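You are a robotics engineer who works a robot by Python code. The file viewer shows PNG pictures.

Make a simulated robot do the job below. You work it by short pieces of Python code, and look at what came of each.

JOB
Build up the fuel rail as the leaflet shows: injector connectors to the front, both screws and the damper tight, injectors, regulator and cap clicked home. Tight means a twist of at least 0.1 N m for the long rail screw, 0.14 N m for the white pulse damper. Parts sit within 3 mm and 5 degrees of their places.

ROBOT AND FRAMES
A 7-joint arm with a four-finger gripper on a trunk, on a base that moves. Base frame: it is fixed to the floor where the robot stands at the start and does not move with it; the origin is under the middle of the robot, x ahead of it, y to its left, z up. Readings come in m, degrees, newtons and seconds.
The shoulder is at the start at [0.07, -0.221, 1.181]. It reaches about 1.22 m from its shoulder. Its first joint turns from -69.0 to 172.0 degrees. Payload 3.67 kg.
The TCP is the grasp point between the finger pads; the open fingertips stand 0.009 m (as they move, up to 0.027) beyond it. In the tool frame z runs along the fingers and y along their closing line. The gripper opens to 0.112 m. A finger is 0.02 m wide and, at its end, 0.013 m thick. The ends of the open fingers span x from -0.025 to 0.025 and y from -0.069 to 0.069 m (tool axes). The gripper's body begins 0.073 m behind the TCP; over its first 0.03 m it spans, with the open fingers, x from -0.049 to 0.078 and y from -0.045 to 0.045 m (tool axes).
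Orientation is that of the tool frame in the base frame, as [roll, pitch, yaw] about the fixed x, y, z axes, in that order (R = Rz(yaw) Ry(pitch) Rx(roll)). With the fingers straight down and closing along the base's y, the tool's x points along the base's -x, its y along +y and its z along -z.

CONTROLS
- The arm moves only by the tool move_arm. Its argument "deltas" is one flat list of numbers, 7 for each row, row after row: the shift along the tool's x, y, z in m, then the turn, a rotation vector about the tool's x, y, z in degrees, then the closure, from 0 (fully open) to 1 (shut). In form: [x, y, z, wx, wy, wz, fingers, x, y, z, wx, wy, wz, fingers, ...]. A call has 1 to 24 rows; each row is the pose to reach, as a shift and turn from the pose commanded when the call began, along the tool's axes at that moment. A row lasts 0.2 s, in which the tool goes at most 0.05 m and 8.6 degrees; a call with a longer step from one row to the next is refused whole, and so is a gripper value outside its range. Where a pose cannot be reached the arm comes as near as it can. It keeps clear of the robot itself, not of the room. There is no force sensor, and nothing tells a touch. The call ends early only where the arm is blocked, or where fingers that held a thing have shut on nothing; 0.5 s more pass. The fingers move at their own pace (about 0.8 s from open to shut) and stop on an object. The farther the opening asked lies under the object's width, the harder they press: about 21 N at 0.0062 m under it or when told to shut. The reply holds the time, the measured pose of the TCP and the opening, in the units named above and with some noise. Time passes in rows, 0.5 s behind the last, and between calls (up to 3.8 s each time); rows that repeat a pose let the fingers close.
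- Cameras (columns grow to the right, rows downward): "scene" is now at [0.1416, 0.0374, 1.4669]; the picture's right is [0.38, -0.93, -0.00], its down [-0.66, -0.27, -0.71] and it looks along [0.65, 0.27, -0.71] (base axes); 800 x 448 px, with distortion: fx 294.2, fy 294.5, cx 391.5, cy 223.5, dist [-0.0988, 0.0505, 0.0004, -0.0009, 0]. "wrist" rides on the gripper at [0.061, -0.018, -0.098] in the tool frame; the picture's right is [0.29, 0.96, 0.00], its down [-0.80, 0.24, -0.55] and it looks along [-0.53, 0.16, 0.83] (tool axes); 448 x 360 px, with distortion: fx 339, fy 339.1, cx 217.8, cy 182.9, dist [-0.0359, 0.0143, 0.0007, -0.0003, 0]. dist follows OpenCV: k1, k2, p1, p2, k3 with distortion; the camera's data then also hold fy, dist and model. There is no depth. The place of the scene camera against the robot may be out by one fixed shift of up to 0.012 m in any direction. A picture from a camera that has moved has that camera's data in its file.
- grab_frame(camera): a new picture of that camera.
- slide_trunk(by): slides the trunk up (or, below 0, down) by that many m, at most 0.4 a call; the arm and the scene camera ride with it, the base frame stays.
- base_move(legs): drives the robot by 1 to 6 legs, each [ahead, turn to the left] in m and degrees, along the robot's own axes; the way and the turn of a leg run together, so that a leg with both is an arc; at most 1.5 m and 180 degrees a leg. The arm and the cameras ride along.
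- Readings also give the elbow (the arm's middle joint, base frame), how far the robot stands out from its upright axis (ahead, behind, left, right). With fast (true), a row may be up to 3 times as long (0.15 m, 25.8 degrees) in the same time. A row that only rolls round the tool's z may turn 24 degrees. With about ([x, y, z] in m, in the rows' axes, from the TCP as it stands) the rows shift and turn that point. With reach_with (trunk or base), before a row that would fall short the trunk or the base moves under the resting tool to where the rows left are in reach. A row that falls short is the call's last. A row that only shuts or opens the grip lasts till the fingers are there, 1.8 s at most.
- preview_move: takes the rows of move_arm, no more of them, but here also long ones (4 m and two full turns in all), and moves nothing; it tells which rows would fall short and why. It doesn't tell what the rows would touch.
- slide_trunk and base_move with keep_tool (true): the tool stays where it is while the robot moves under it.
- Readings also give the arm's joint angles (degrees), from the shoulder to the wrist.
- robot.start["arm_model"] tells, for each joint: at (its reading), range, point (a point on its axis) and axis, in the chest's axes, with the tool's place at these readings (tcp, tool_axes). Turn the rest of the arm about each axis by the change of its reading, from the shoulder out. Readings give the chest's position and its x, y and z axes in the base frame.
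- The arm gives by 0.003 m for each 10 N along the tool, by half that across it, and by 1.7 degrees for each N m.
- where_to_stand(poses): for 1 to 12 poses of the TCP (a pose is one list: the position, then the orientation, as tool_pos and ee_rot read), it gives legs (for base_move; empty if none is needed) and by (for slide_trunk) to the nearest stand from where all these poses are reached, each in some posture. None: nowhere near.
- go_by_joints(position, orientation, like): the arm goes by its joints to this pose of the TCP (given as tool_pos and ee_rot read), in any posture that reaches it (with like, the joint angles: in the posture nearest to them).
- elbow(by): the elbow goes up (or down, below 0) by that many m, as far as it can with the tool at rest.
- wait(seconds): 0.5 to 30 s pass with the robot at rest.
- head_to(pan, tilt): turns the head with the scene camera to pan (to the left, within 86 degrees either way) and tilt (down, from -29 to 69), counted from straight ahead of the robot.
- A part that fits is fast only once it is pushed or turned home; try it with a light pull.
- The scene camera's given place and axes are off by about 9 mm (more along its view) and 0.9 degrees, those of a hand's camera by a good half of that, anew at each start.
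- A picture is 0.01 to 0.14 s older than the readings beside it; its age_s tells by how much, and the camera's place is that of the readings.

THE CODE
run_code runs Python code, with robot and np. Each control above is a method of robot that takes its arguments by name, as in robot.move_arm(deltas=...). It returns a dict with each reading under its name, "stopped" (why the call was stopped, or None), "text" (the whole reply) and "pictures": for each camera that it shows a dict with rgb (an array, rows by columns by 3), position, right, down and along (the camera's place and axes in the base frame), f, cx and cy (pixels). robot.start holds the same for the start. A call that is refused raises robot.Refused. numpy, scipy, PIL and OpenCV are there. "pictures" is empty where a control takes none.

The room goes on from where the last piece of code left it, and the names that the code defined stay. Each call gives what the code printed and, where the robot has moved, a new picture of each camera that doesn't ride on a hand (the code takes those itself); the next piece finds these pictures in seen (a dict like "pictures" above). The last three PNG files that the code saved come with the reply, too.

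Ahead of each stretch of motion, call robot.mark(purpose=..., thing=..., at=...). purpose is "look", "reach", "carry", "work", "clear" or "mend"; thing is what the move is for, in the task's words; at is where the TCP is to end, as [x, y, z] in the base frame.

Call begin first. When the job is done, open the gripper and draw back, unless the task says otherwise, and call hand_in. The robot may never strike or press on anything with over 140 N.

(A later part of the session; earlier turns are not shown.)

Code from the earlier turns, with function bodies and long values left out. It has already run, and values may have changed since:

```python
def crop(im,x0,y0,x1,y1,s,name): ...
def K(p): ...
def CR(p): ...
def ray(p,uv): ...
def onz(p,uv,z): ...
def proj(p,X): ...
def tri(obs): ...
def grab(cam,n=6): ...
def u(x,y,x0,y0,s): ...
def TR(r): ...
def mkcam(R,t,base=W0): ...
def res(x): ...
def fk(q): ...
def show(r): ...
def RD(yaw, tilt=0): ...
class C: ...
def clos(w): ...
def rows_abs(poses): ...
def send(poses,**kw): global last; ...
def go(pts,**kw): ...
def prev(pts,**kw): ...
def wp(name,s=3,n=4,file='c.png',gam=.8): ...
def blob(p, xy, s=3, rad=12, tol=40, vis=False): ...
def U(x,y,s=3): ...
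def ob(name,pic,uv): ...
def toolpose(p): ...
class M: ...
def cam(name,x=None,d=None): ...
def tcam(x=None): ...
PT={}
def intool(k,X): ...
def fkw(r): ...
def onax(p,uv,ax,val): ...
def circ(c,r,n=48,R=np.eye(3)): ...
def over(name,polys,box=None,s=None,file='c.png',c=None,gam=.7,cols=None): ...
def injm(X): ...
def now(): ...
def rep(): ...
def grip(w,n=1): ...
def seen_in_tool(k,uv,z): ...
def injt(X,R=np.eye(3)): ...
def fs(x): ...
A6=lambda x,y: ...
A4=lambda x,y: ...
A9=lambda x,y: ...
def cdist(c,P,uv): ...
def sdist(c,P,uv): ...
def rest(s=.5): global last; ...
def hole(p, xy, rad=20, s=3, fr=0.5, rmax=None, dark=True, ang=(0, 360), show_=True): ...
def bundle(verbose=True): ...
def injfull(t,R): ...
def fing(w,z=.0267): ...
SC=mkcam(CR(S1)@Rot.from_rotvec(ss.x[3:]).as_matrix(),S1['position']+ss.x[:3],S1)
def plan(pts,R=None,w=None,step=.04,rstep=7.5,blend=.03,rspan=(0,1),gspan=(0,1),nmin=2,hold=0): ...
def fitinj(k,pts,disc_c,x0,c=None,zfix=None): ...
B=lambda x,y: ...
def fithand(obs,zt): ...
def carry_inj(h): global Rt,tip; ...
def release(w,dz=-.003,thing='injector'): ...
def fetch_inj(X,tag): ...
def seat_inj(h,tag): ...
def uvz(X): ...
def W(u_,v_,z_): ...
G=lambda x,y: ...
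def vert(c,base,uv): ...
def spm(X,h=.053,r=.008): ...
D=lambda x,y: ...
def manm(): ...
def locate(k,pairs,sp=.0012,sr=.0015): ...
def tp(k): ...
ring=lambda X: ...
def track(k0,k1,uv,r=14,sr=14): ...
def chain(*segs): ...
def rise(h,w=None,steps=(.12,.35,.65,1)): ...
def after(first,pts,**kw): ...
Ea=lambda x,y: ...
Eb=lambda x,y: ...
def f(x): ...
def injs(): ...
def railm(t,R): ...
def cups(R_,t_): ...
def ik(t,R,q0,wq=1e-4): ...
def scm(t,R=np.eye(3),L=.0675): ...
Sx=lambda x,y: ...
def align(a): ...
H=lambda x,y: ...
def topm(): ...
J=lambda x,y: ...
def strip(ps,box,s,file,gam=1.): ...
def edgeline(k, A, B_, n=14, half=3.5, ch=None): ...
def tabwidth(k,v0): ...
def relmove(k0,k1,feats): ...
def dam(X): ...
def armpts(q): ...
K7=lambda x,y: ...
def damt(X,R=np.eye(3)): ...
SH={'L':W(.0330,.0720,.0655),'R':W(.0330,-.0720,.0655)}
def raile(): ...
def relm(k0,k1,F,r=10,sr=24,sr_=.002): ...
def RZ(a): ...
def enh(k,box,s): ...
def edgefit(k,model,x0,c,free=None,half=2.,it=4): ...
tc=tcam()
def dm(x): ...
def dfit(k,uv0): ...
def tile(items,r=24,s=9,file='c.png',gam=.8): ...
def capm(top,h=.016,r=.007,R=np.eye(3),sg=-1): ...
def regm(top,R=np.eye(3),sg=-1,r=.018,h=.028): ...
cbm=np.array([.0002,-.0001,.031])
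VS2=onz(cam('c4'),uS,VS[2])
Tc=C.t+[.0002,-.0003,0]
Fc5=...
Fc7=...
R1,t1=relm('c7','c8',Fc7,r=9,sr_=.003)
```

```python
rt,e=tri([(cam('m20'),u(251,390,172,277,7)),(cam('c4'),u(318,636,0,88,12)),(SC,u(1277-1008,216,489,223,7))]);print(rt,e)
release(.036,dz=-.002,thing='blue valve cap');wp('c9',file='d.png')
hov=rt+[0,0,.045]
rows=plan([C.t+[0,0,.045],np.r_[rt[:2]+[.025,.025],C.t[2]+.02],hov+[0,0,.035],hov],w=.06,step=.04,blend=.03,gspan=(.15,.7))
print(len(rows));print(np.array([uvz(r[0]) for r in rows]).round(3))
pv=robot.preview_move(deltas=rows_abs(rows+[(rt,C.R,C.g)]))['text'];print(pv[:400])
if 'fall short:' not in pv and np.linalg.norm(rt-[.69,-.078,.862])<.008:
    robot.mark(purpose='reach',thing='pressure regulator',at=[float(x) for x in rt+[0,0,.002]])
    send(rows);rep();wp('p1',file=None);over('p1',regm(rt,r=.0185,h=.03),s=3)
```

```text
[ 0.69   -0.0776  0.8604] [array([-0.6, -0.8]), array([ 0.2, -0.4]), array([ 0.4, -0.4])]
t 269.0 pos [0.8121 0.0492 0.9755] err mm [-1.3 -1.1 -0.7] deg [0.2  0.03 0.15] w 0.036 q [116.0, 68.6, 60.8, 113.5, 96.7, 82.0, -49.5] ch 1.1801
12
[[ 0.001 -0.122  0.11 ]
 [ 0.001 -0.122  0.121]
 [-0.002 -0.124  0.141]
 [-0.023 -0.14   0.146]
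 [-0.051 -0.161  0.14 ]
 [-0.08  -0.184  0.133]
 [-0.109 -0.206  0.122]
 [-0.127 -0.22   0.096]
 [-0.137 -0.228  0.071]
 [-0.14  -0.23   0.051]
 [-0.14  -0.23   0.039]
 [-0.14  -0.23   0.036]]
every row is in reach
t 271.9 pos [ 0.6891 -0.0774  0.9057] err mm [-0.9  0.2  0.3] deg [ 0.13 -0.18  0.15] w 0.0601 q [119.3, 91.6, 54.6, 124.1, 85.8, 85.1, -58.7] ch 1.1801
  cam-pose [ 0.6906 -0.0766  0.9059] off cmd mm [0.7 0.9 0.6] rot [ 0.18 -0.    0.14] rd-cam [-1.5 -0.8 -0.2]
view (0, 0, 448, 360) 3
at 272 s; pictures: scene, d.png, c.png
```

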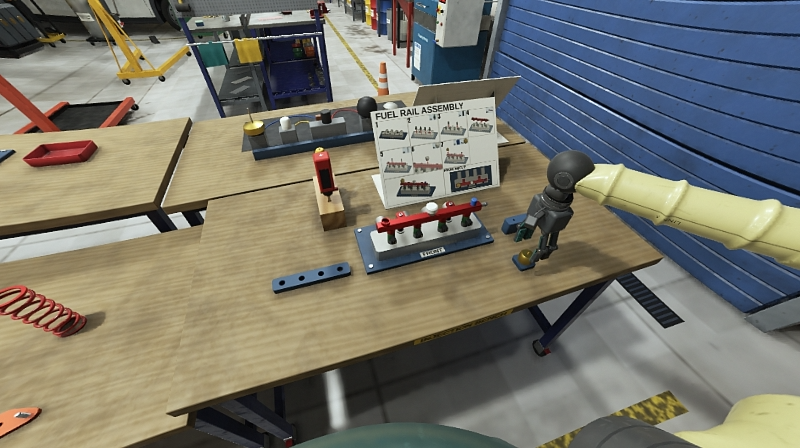

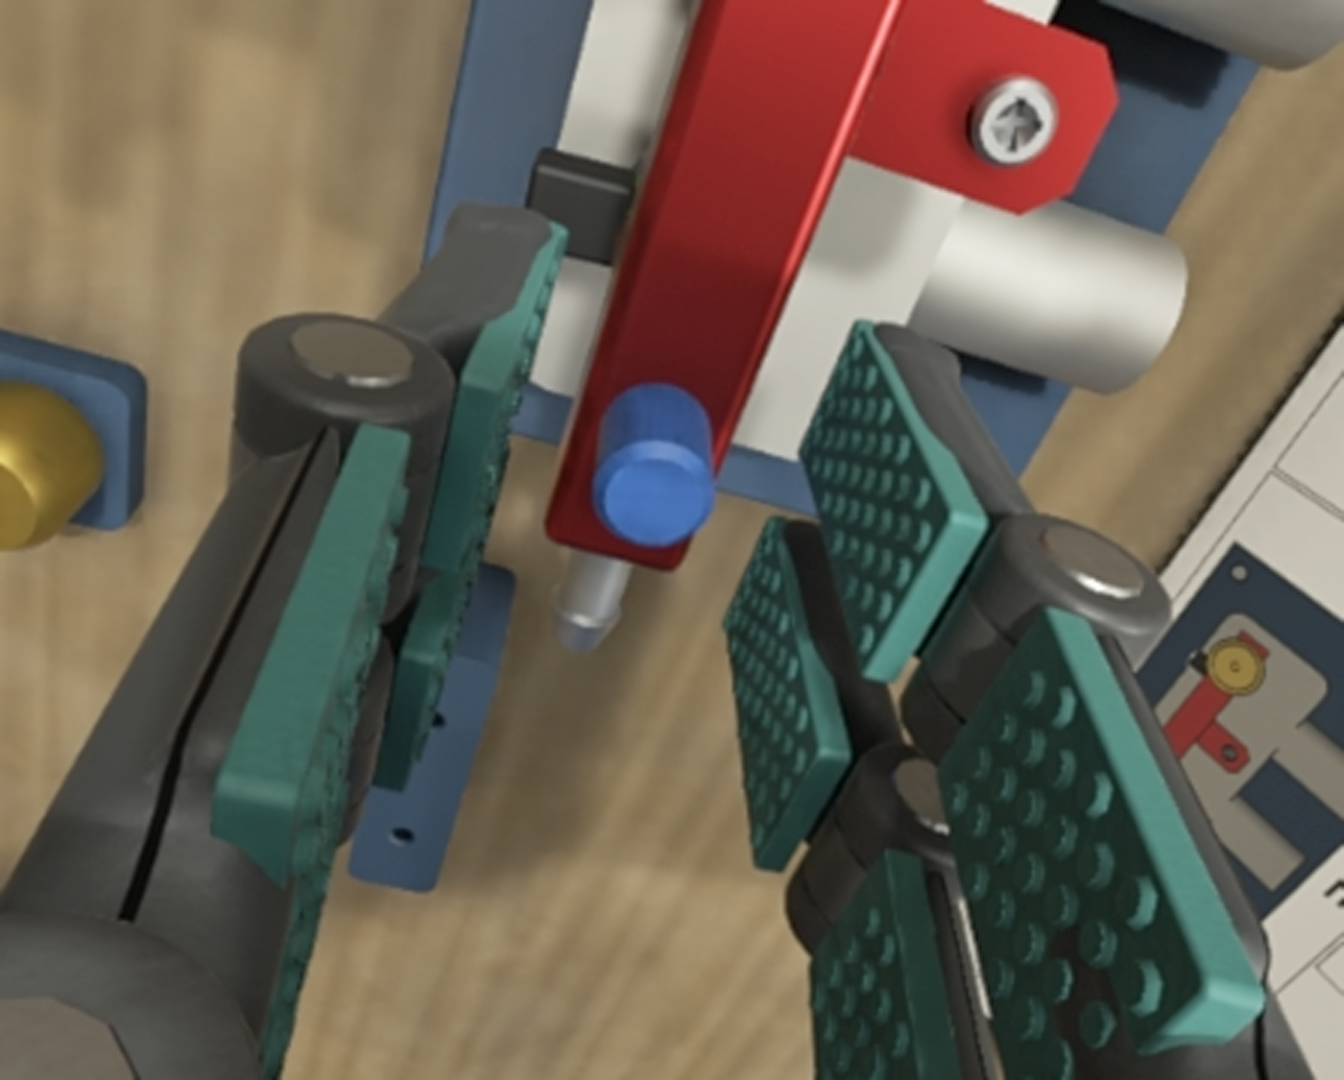

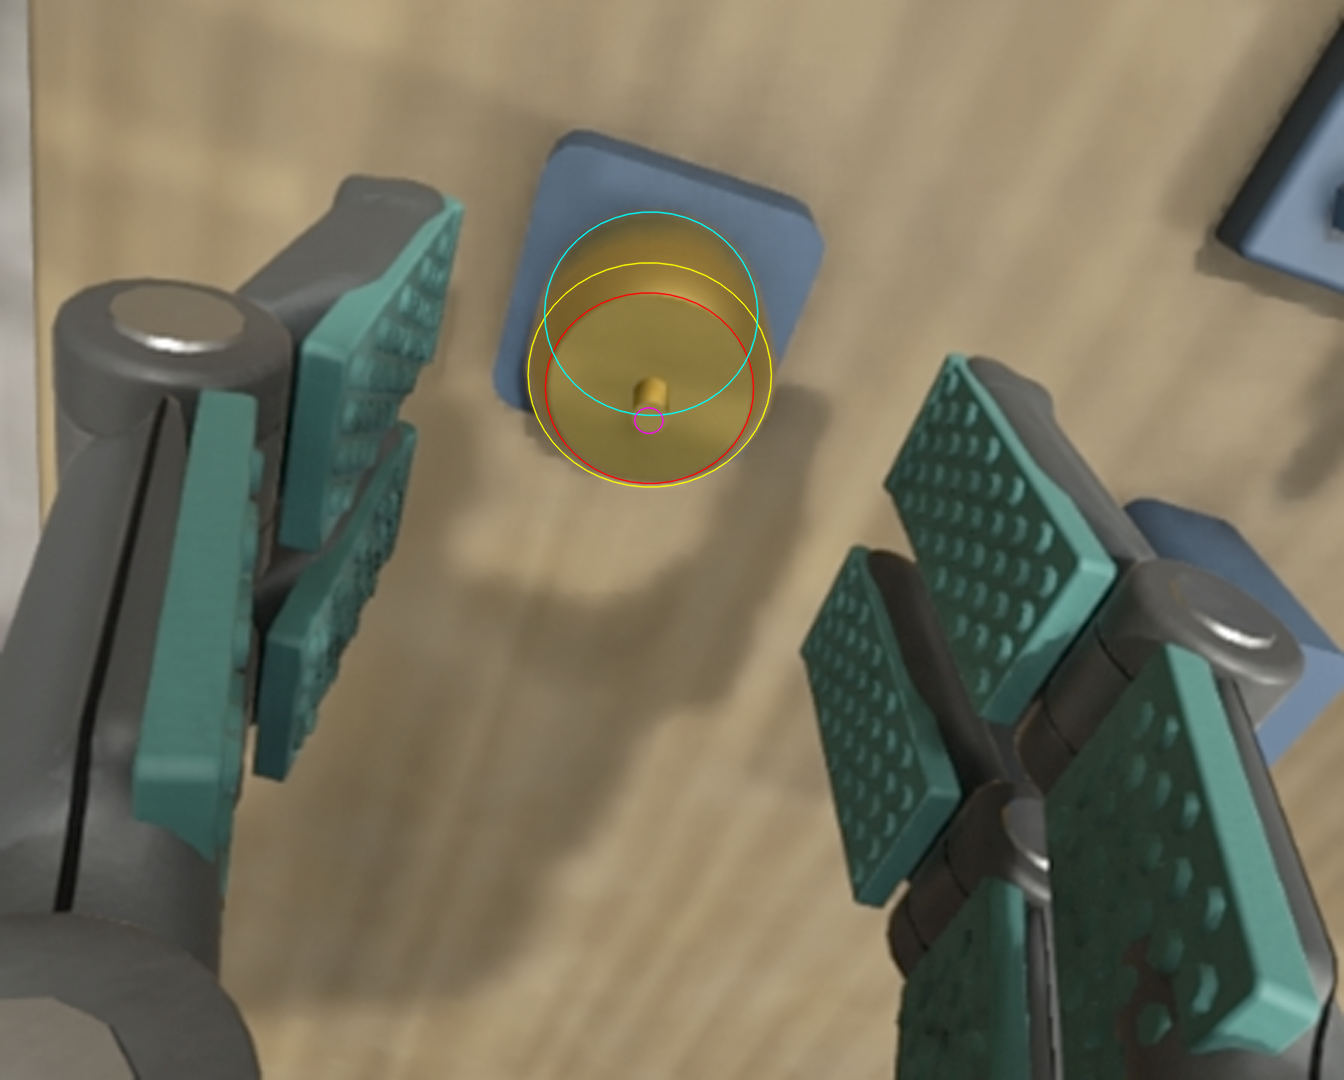

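```python
v=seen_in_tool('p1',U(650,394),rt[2]);print(v)
assert np.linalg.norm(v[:2])<.004
tg=np.r_[(C.t+C.R@np.r_[v[:2],0])[:2],rt[2]+.0025]
go([tg+[0,0,.02],tg],w=.05,step=.014,blend=.01,gspan=(.5,1))
rep();wp('p2',file=None)
over('p2',regm(np.array([0,0,.003]),r=.018,h=.028,sg=1),c=tc,box=(120,70,330,290))
```

```text
[-0.0011 -0.0006  0.0456]
t 273.3 pos [ 0.688  -0.0799  0.8618] err mm [-1.5 -1.2 -1.1] deg [ 0.21 -0.07  0.15] w 0.0508 q [116.8, 91.0, 51.4, 123.3, 83.2, 80.3, -58.6] ch 1.1801
  cam-pose [ 0.6899 -0.0787  0.8638] off cmd mm [0.4 0.  0.9] rot [0.15 0.12 0.27] rd-cam [-1.9 -1.2 -2. ]
view (120, 70, 330, 290) 4
at 273 s; pictures: scene, c.png
```

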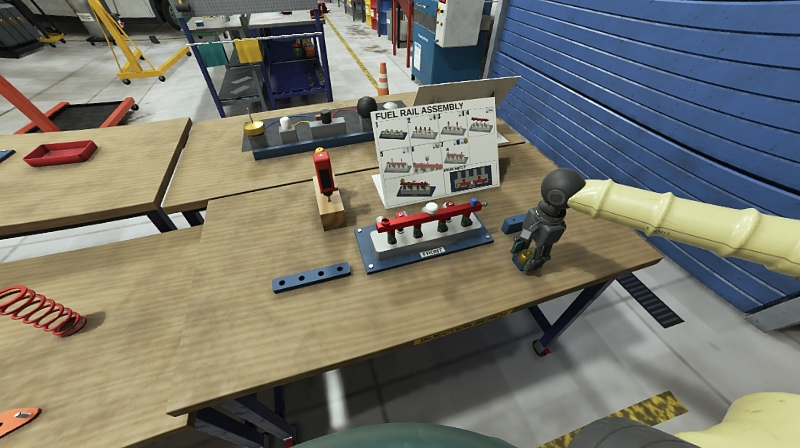

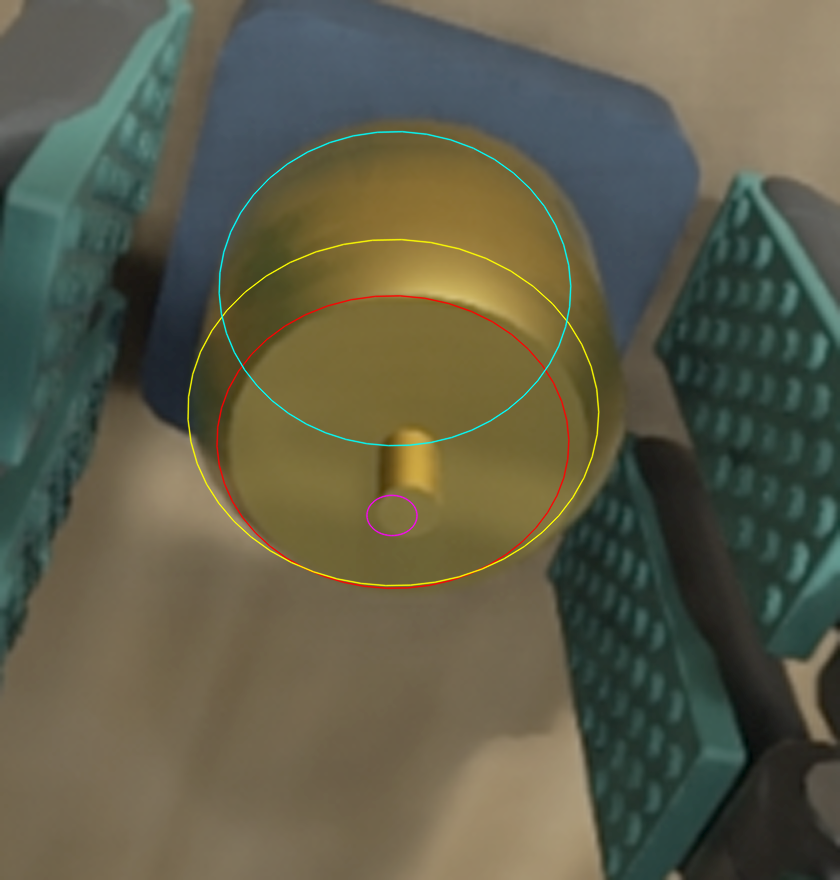

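```python
v=onz(tc,u(409,452,120,70,4),.003);print(v)
assert np.linalg.norm(v[:2])<.003
tg=C.t+C.R@np.r_[v[:2],0]
send([(tg,C.R,clos(.043)),(tg,C.R,clos(.025))])
rep();wp('p3',file=None)
x,e=edgefit('p3',lambda x:[circ(x,.0152,96)],[0,0,.003],tc,half=3);print(x*1e3,e)
over('p3',regm(x,r=.0187,h=.028,sg=1),c=tc,box=(120,70,330,290))
s0=grab('scene',6)
```

```text
[0.0004 0.0014 0.003 ]
t 274.0 pos [ 0.6905 -0.0797  0.8617] err mm [-0.3 -1.6 -1.2] deg [ 0.23 -0.17  0.15] w 0.0363 q [116.9, 90.9, 51.4, 123.2, 83.3, 80.2, -58.6] ch 1.1801
  cam-pose [ 0.6911 -0.0784  0.8636] off cmd mm [ 0.3 -0.3  0.7] rot [0.19 0.06 0.12] rd-cam [-0.6 -1.3 -1.9]
[ 0.326  -0.0716  2.679 ] 0.1102899529803341
view (120, 70, 330, 290) 4
at 274 s; pictures: scene, c.png
```

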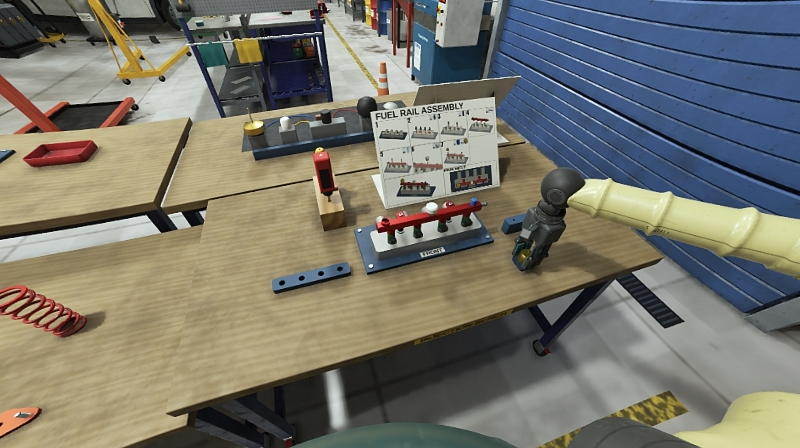

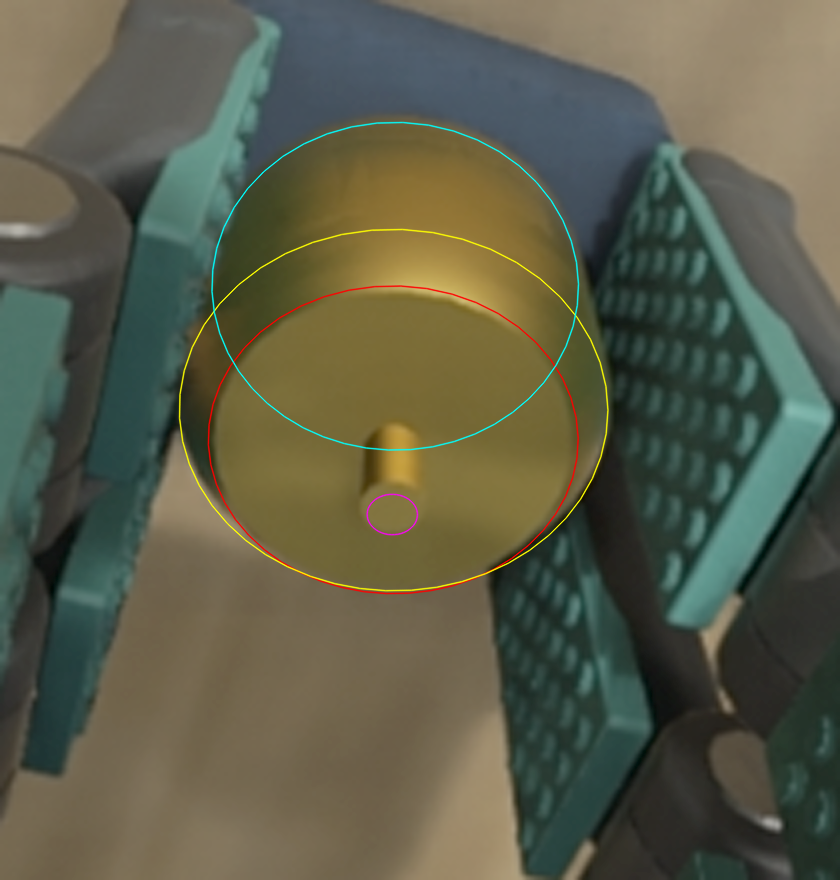

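```python
SK=W(.0003,.122,.085);rb=np.array([.0003,-.0001,.0425])
hv=W(0,.101,.085+.024+.0425)+[0,0,-.0012]
first=[(C.t+[0,0,h],C.R,C.g) for h in (.002,.006,.012,.020)]
rows=after(first,[C.t+[0,0,.065],W(-.065,-.02,.168),W(-.004,.092,.166),hv],step=.04,blend=.05)
print(len(rows));print(np.array([uvz(r[0]) for r in rows]).round(3))
pv=robot.preview_move(deltas=rows_abs(rows))['text'];print(pv[:400])
if 'fall short:' not in pv:
    robot.mark(purpose='carry',thing='pressure regulator',at=[float(x) for x in SK+[0,0,.033]])
    send(rows);rep();wp('p4',file=None);over('p4',topm()+raile(),s=3);track('p3','p4',np.array([218,188.]),r=20,sr=10)
    s1=grab('scene',6);crop(s1['rgb'],350,170,560,290,6,'s.png')
```

```text
21
[[-0.14  -0.231 -0.005]
 [-0.14  -0.231 -0.001]
 [-0.14  -0.231  0.005]
 [-0.14  -0.231  0.013]
 [-0.14  -0.231  0.023]
 [-0.139 -0.23   0.037]
 [-0.137 -0.223  0.054]
 [-0.13  -0.204  0.071]
 [-0.121 -0.178  0.085]
 [-0.11  -0.148  0.101]
 [-0.099 -0.116  0.118]
 [-0.087 -0.082  0.136]
 [-0.075 -0.048  0.153]
 [-0.06  -0.014  0.164]
 [-0.045  0.017  0.167]
 [-0.03   0.045  0.167]
 [-0.017  0.068  0.166]
 [-0.008  0.085  0.164]
 [-0.002  0.096  0.159]
 [-0.     0.1    0.152]
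 [ 0.     0.101  0.15 ]]
every row is in reach
t 278.6 pos [0.7788 0.27   1.0215] err mm [-0.6 -0.5  1.4] deg [-0.1  -0.01  0.05] w 0.0363 q [116.0, 48.4, 65.8, 117.4, 103.3, 78.7, -27.5] ch 1.1807
  cam-pose [0.7816 0.2712 1.0226] off cmd mm [2.2 0.7 2.5] rot [-0.01  0.21  0.17] rd-cam [-2.8 -1.2 -1.1]
view (0, 0, 448, 360) 3
track [ 0.  -0.2] 0.91
at 279 s; pictures: scene, c.png, s.png
```

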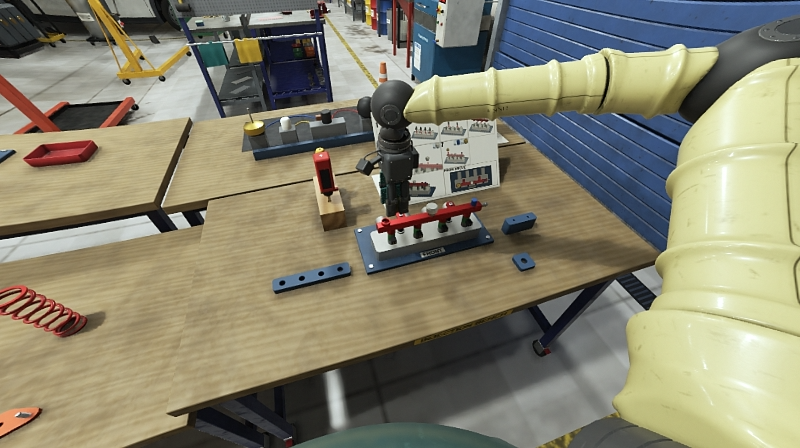

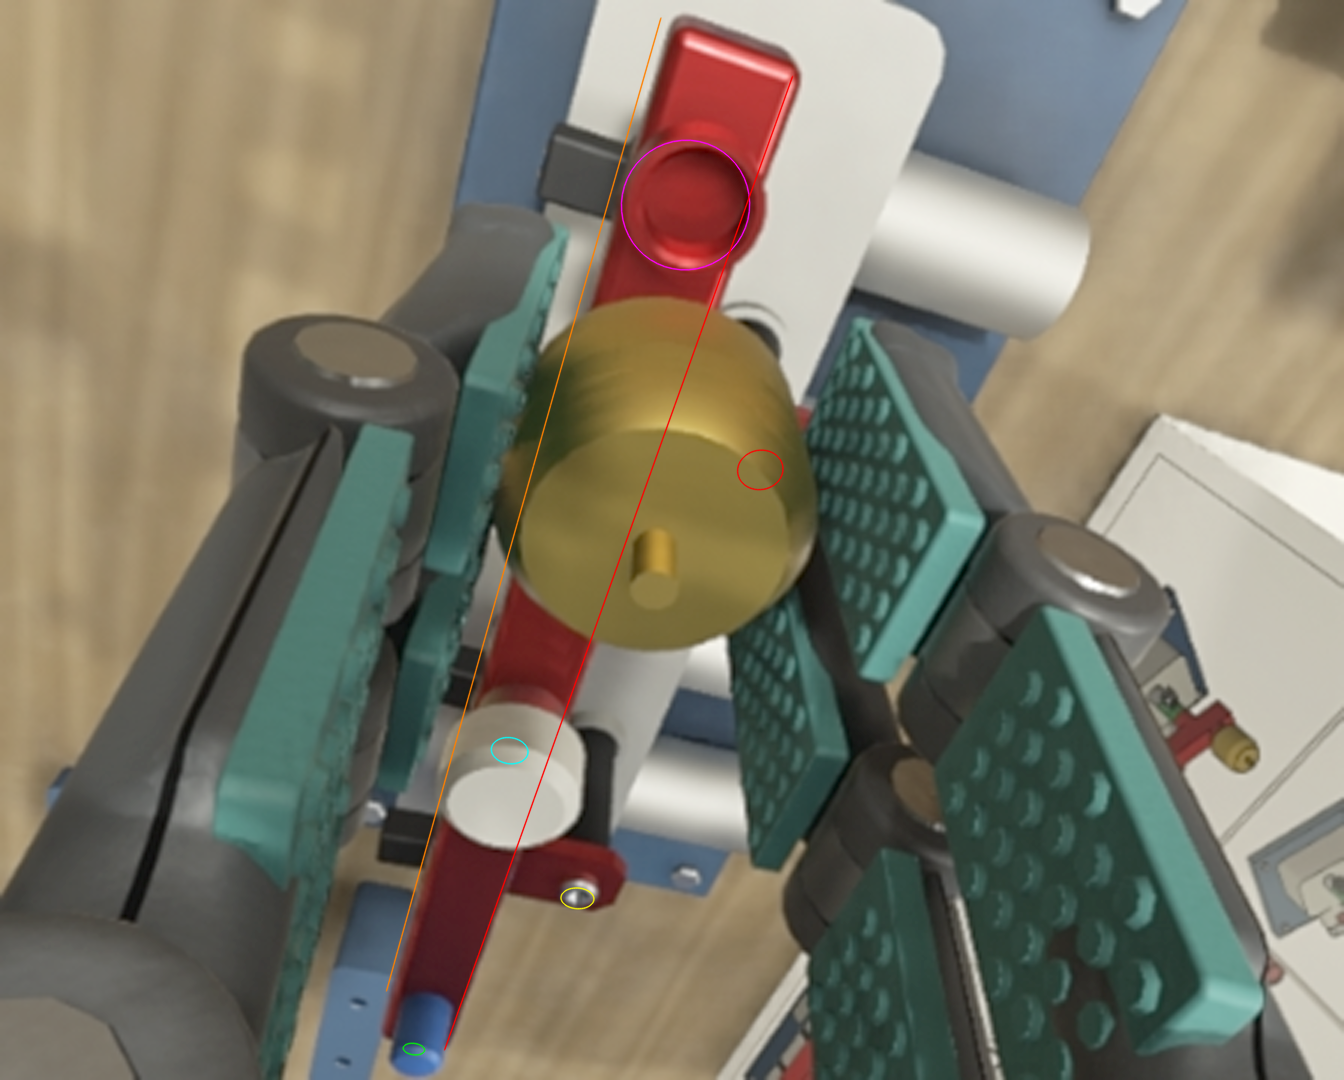

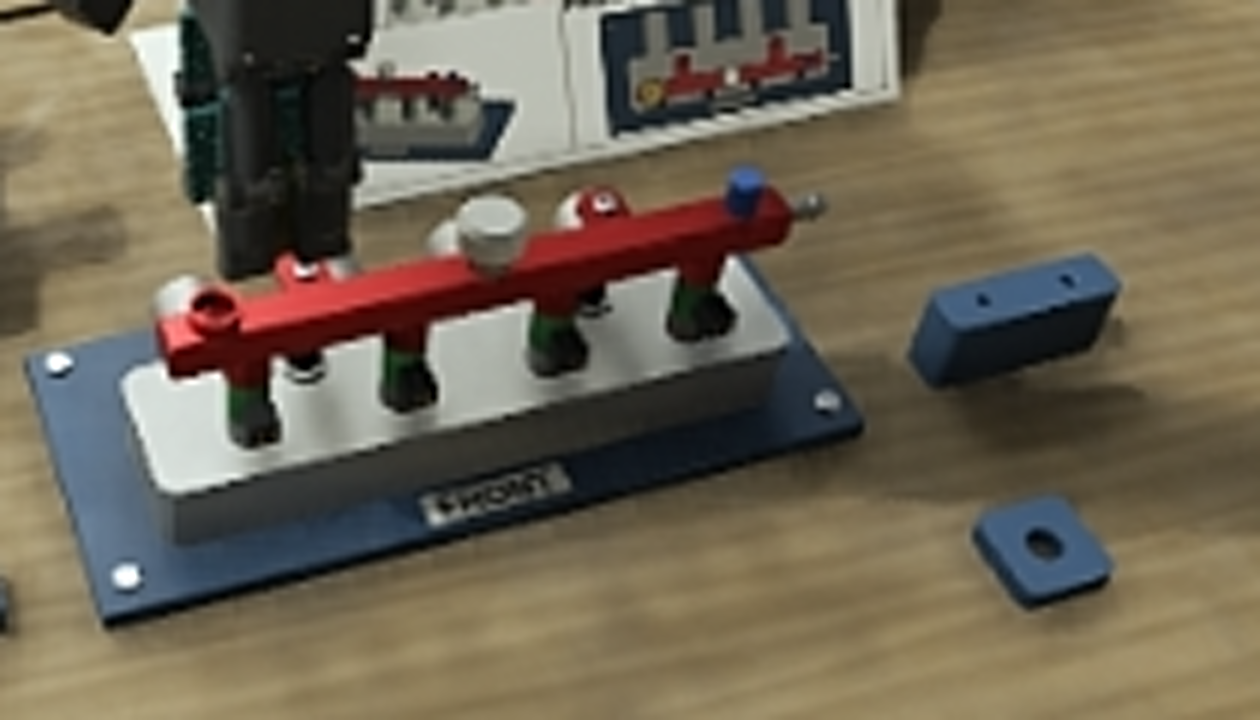

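```python
tile([('p4',U(695,200))],r=34,s=13,file='c.png',gam=.7)
tile([('p4',U(581,895)),('p4',U(686,876)),('p4',U(417,1052)),('p4',U(372,812))],r=12,s=14,file='d.png')
```

```text
p4 197 32
p4 181 286
p4 216 280
p4 127 338
p4 112 258
at 279 s; pictures: c.png, d.png
```

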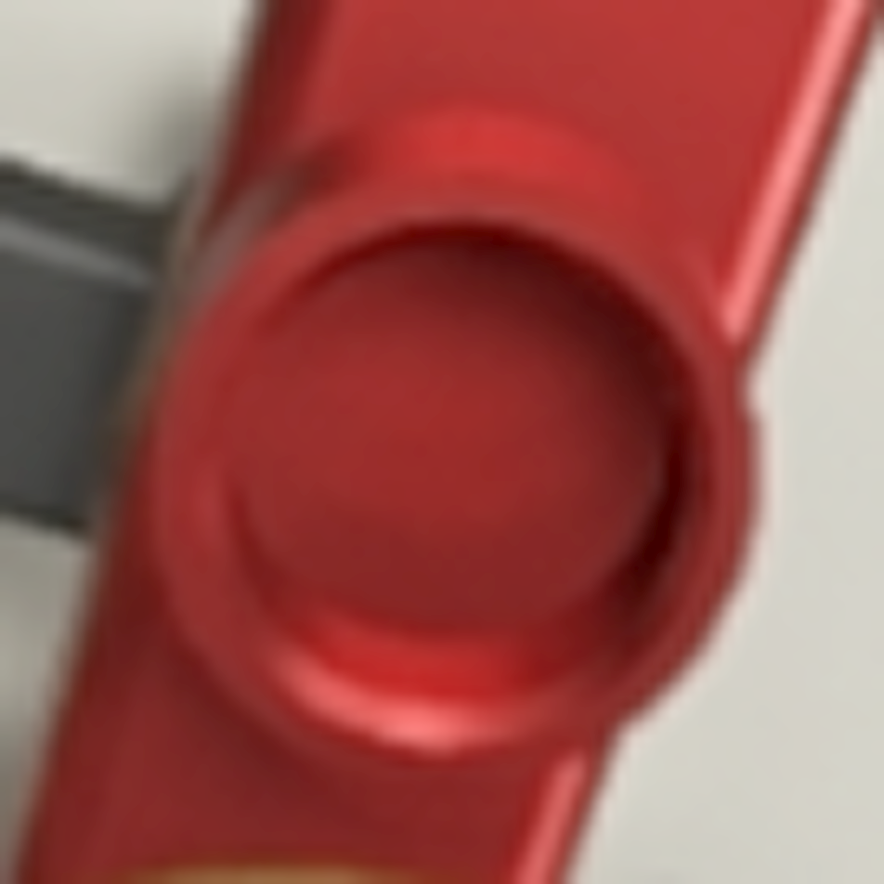

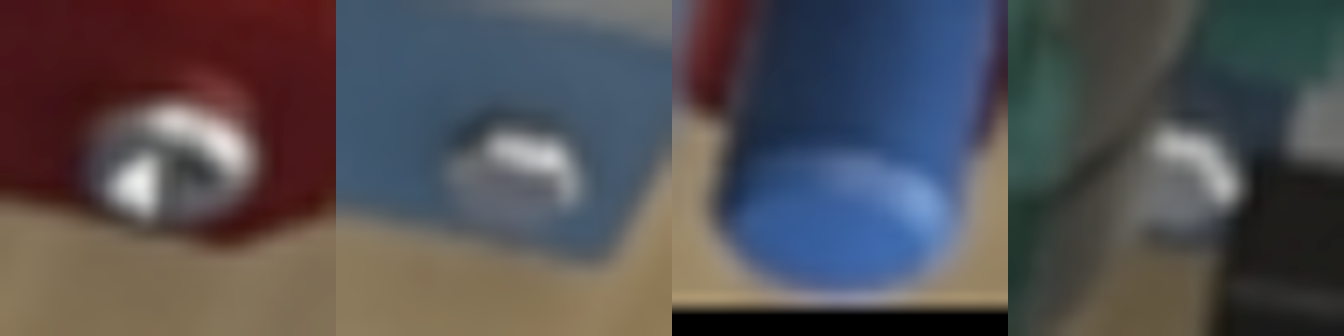

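```python
uK=u(455,489,197,32,13);M.d.pop('p4',None);print('raw',(seen_in_tool('p4',uK,SK[2])*1e3).round(1))
R1,t1=locate('p4',[(SK,uK),(SH['R'],u(165,175,181,286,14)),(PT['boltBR'],u(510-336,190,216,280,14)),(W(0,-.1218,.0947),u(835-672,240,127,338,14))])
SK2=onz(cam('p4'),uK,SK[2]);print(uvz(SK2),(seen_in_tool('p4',uK,SK[2])*1e3).round(1),uvz(t1+R1@rb),t1-C.t)
over('p4',[circ(SK2,.011),circ(SK2,.0095),circ(SK2-[0,0,.008],.008),circ(SK2-[0,0,.008],.011)],box=(197,32,265,100),s=13)
x,e=edgefit('p4',lambda x:[circ(x,.0152,96)],[0,0,.003],tc,half=3);print(x*1e3,e)
over('p4',regm(x,r=.0187,h=.029,sg=1),c=tc,box=(120,70,330,290),file='d.png')
```

```text
raw [21.2 -0.3 67.8]
locate p4 [-1.3 -0.5  1.1] [ 0.01 -0.04  0.11] [-0.4  0.   0.9 -0.1  0.5 -0.2 -0.8  0.2]
[0.0005 0.1221 0.085 ] [21.  -0.2 68.9] [0.0007 0.1014 0.1114] [0.0009 0.0002 0.0036]
view (197, 32, 265, 100) 13
[ 0.2964 -0.092   2.7131] 0.17492853065092734
view (120, 70, 330, 290) 4
at 279 s; pictures: c.png, d.png
```

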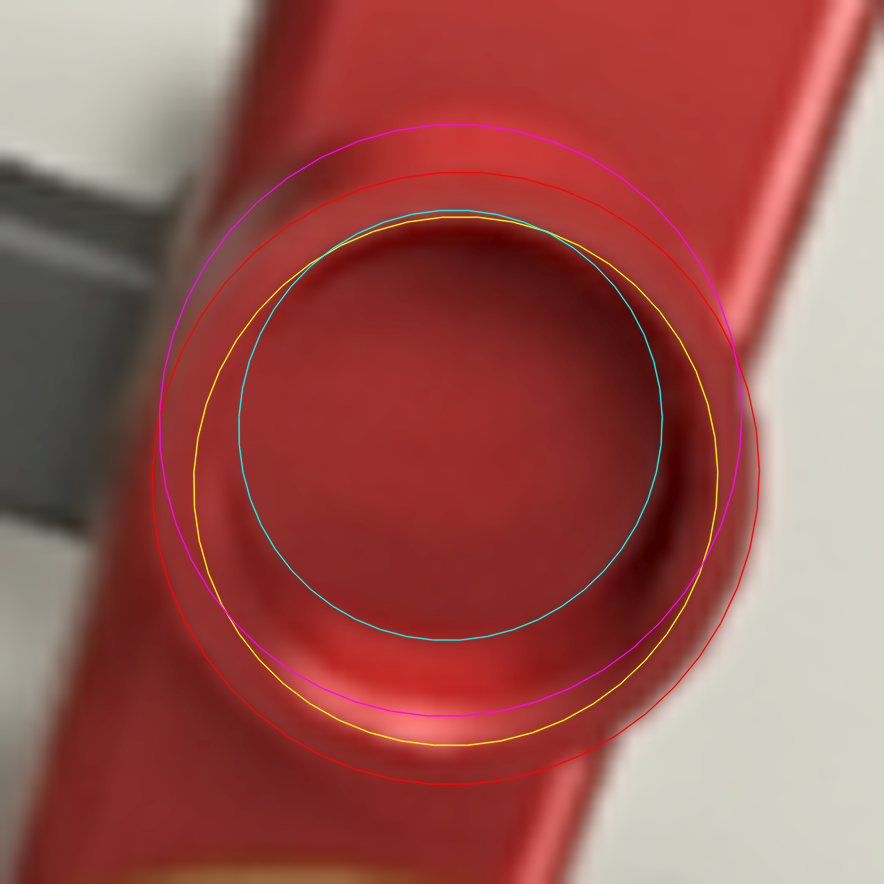

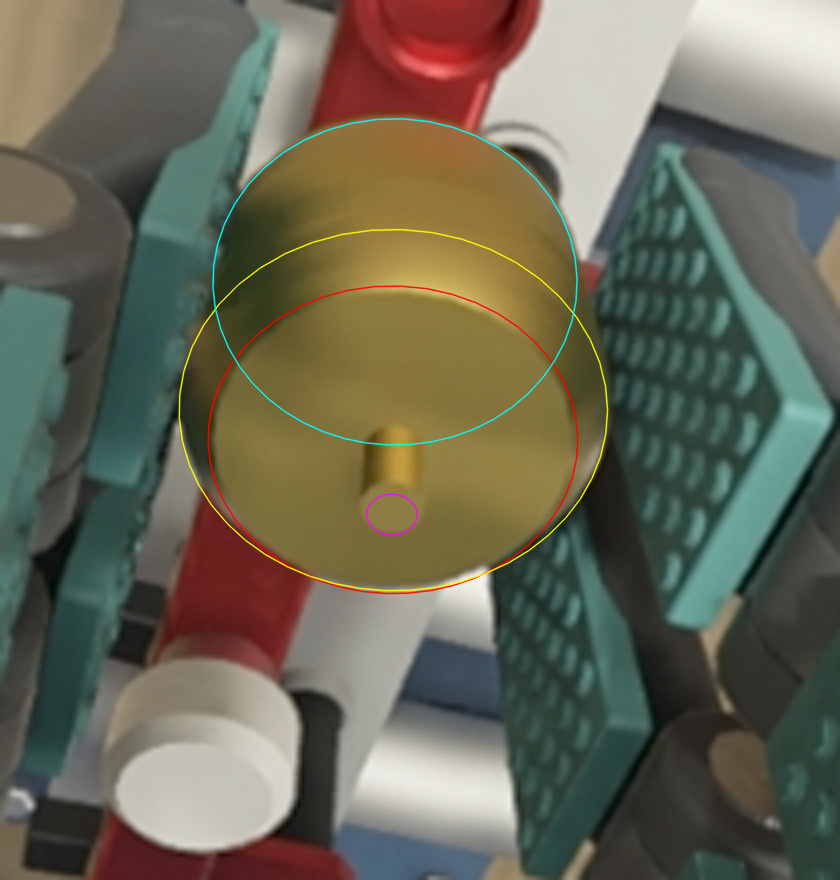

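```python
SK2=onz(cam('p4'),uK+[0,-.3],SK[2])
d=SK2+[0,0,.003]-(t1+R1@rb);tg=C.t+d;print(d)
go([tg+[0,0,.009],tg],step=.009,blend=.009)
rep();wp('p5',file='c.png')
Fp=[(U(678,25),.944),(U(797,72),.944),(U(560,128),.905),(U(541,195),.905),(U(942,50),.8698),(U(1163,417),.822),(U(1158,457),.83),(U(915,152),.86),(U(513,803),.9715),(U(581,895),.9353),(U(686,876),.8367)]
R1,t1=relm('p4','p5',Fp,r=9,sr_=.003);print(((t1+R1@rb-SK2)*1e3).round(1))
```

```text
[-0.0034  0.0205 -0.0234]
t 280.4 pos [0.7754 0.2913 0.9963] err mm [-0.6  0.3 -0.4] deg [-0.1  -0.01  0.05] w 0.0363 q [114.3, 46.1, 65.0, 117.6, 101.8, 76.4, -25.1] ch 1.1807
  cam-pose [0.7769 0.2925 0.9986] off cmd mm [0.9 1.5 1.9] rot [-0.01  0.25  0.07] rd-cam [-1.5 -1.2 -2.3]
moved mm [ -3.7  20.3 -26.4] cmd [ -3.4  20.5 -23.4] rot [-0.08  0.02  0.07] res [-1.1  4.2  0.2 -0.4 -0.6 -0.5  7.9  9.5  1.  -0.7  0.7 -0.2 -2.3  4.5 -0.6  0.5  2.8 -0.4 -0.3  0.6  0.  -0.1]
[-0.3 -0.3 -0. ]
at 280 s; pictures: scene, c.png
```

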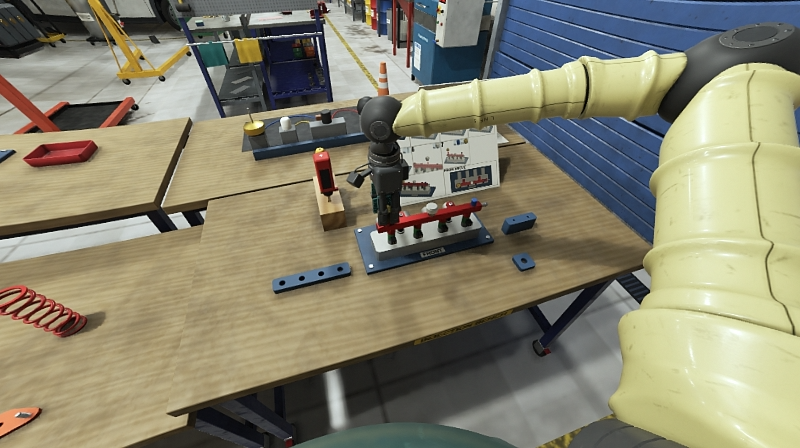

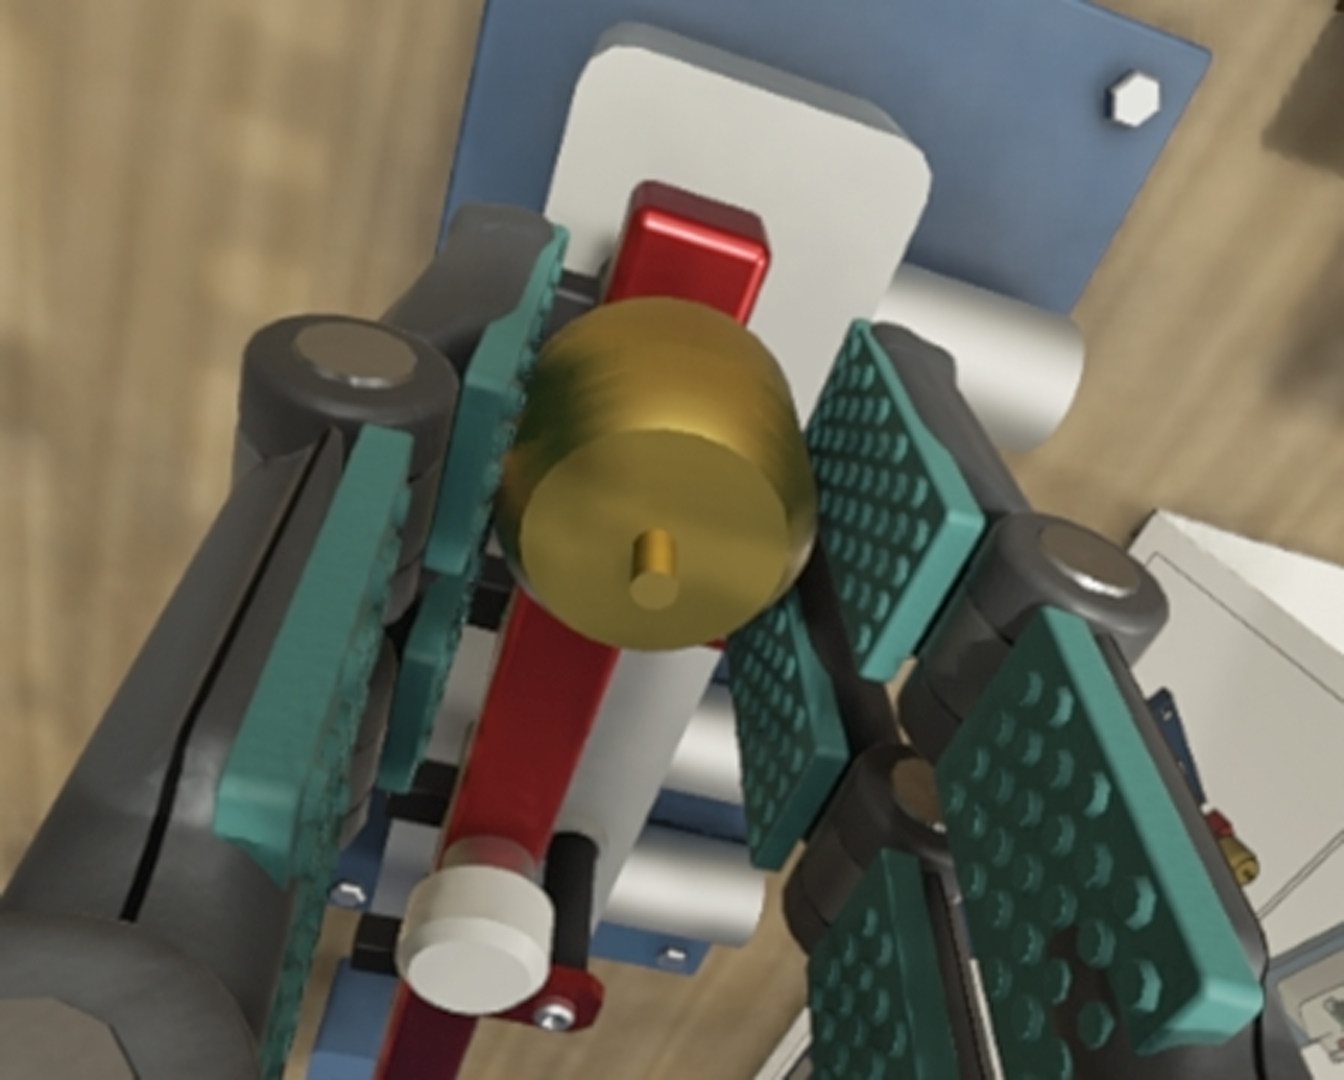

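```python
M.d.pop('p5',None)
Fp2=[(U(684,32),.9455),(U(792,73),.9455),(U(942,50),.8698),(U(1163,417),.822),(U(581,895),.9353),(U(686,876),.8367),(U(513,803),.9715)]
R1,t1=relm('p4','p5',Fp2,r=6,sr_=.003);print(((t1+R1@rb-SK2)*1e3).round(1))
E1=onz(cam('p4'),U(684,32),.9455);E2=onz(cam('p4'),U(792,73),.9455)
over('p5',[E1[None],E2[None],PT['boltBL'][None],SH['R'][None],PT['boltBR'][None],circ(SK2,.0095),circ(t1+R1@rb,.008),circ(onz(cam('p4'),U(513,803),.9715),.0122)]+raile(),s=3)
```

```text
moved mm [ -3.6  20.5 -26.4] cmd [ -3.4  20.5 -23.4] rot [-0.04 -0.06  0.02] res [ 0.   0.  -0.6  0.2  0.2 -0.6  0.  -0.  -0.1  0.8 -0.2  0.1  3.5 -4.1]
[-0.2 -0.1  0. ]
view (0, 0, 448, 360) 3
at 280 s; pictures: c.png
```

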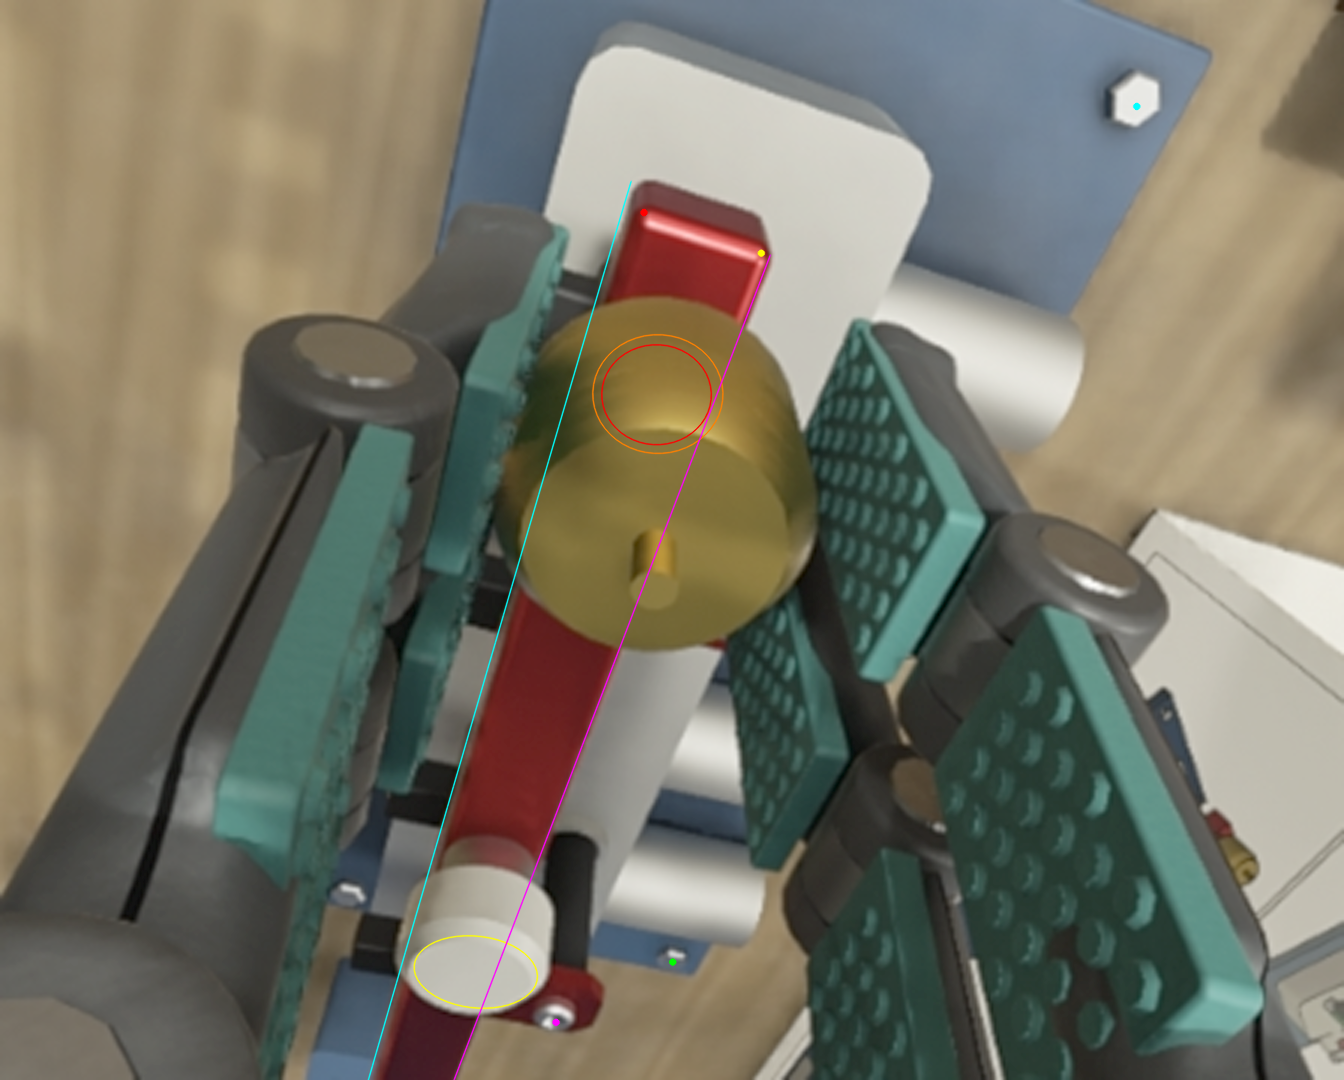

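```python
Tp=C.t+[.0001,.0001,0]
go([Tp+[0,0,-.006]],step=.003)
rep();wp('p6',file=None)
Fp5=[(U(645,213),.9455),(U(762,253),.9455),(U(650,183),.93),(U(1135,100),.8367),(U(1210,52),.833),(U(625,42),.8698),(U(928,165),.8698),(U(1158,512),.822),(U(555,1017),.9353),(U(672,955),.8367),(U(347,893),.8367)]
R1,t1=relm('p5','p6',Fp5,r=8,sr_=.003);print(((t1+R1@rb-SK2)*1e3).round(1));track('p5','p6',np.array([218,188.]),r=20,sr=10)
```

```text
t 281.5 pos [0.776  0.2909 0.991 ] err mm [-0.1 -0.2  0.3] deg [-0.18 -0.13  0.05] w 0.0363 q [114.0, 46.0, 64.7, 117.7, 101.1, 75.9, -24.9] ch 1.1807
  cam-pose [0.7776 0.2914 0.9911] off cmd mm [1.4 0.3 0.4] rot [-0.04 -0.06  0.17] rd-cam [-1.6 -0.5 -0.1]
moved mm [ 0.1 -0.5 -5.6] cmd [ 0.1  0.1 -6. ] rot [ 0.01 -0.17 -0.  ] res [ 0.  -0.1  0.1  0.1 -0.  -0.   0.  -0.1 -0.1 -0.  -0.1 -0.   0.2  0.5  0.  -0.  -0.2 -0.1 -0.   0.   0.2  0.1]
[ 0.  -0.5 -5.6]
track [0. 0.] 1.0
at 282 s; pictures: scene
```

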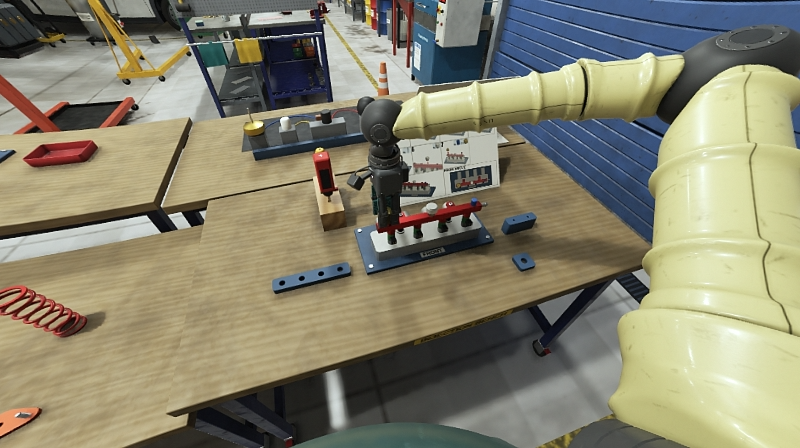

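```python
robot.mark(purpose='work',thing='pressure regulator',at=[float(x) for x in Tp+[0,0,-.0105]])
go([Tp+[0,.0002,-.0162]],step=.004)
rep();wp('p7',file='c.png')
R1,t1=relm('p5','p7',Fp5,r=8,sr_=.003);print(((t1+R1@rb-SK2)*1e3).round(1));track('p5','p7',np.array([218,188.]),r=20,sr=10)
```

```text
t 282.6 pos [0.7764 0.2903 0.987 ] err mm [ 0.3 -1.   6.5] deg [-0.04 -0.41  0.05] w 0.036 q [113.7, 45.9, 64.4, 117.8, 100.5, 75.4, -24.6] ch 1.1809
  cam-pose [0.7778 0.2923 0.9886] off cmd mm [1.6 1.  8.1] rot [-0.12 -0.32  0.14] rd-cam [-1.4 -2.  -1.6]
moved mm [ 0.4 -0.4 -9.9] cmd [  0.1   0.3 -16.2] rot [ 0.06 -0.38 -0.09] res [ 0.1 -0.   0.1  0.2 -0.2  0.  -0.1  0.1 -0.   0.1  0.  -0.1 -0.  -0.2  0.2 -0.2 -0.3 -0.1  0.3  0.  -0.   0. ]
[ 0.5 -0.4 -9.9]
track [0.  1.2] 0.99
at 283 s; pictures: scene, c.png
```

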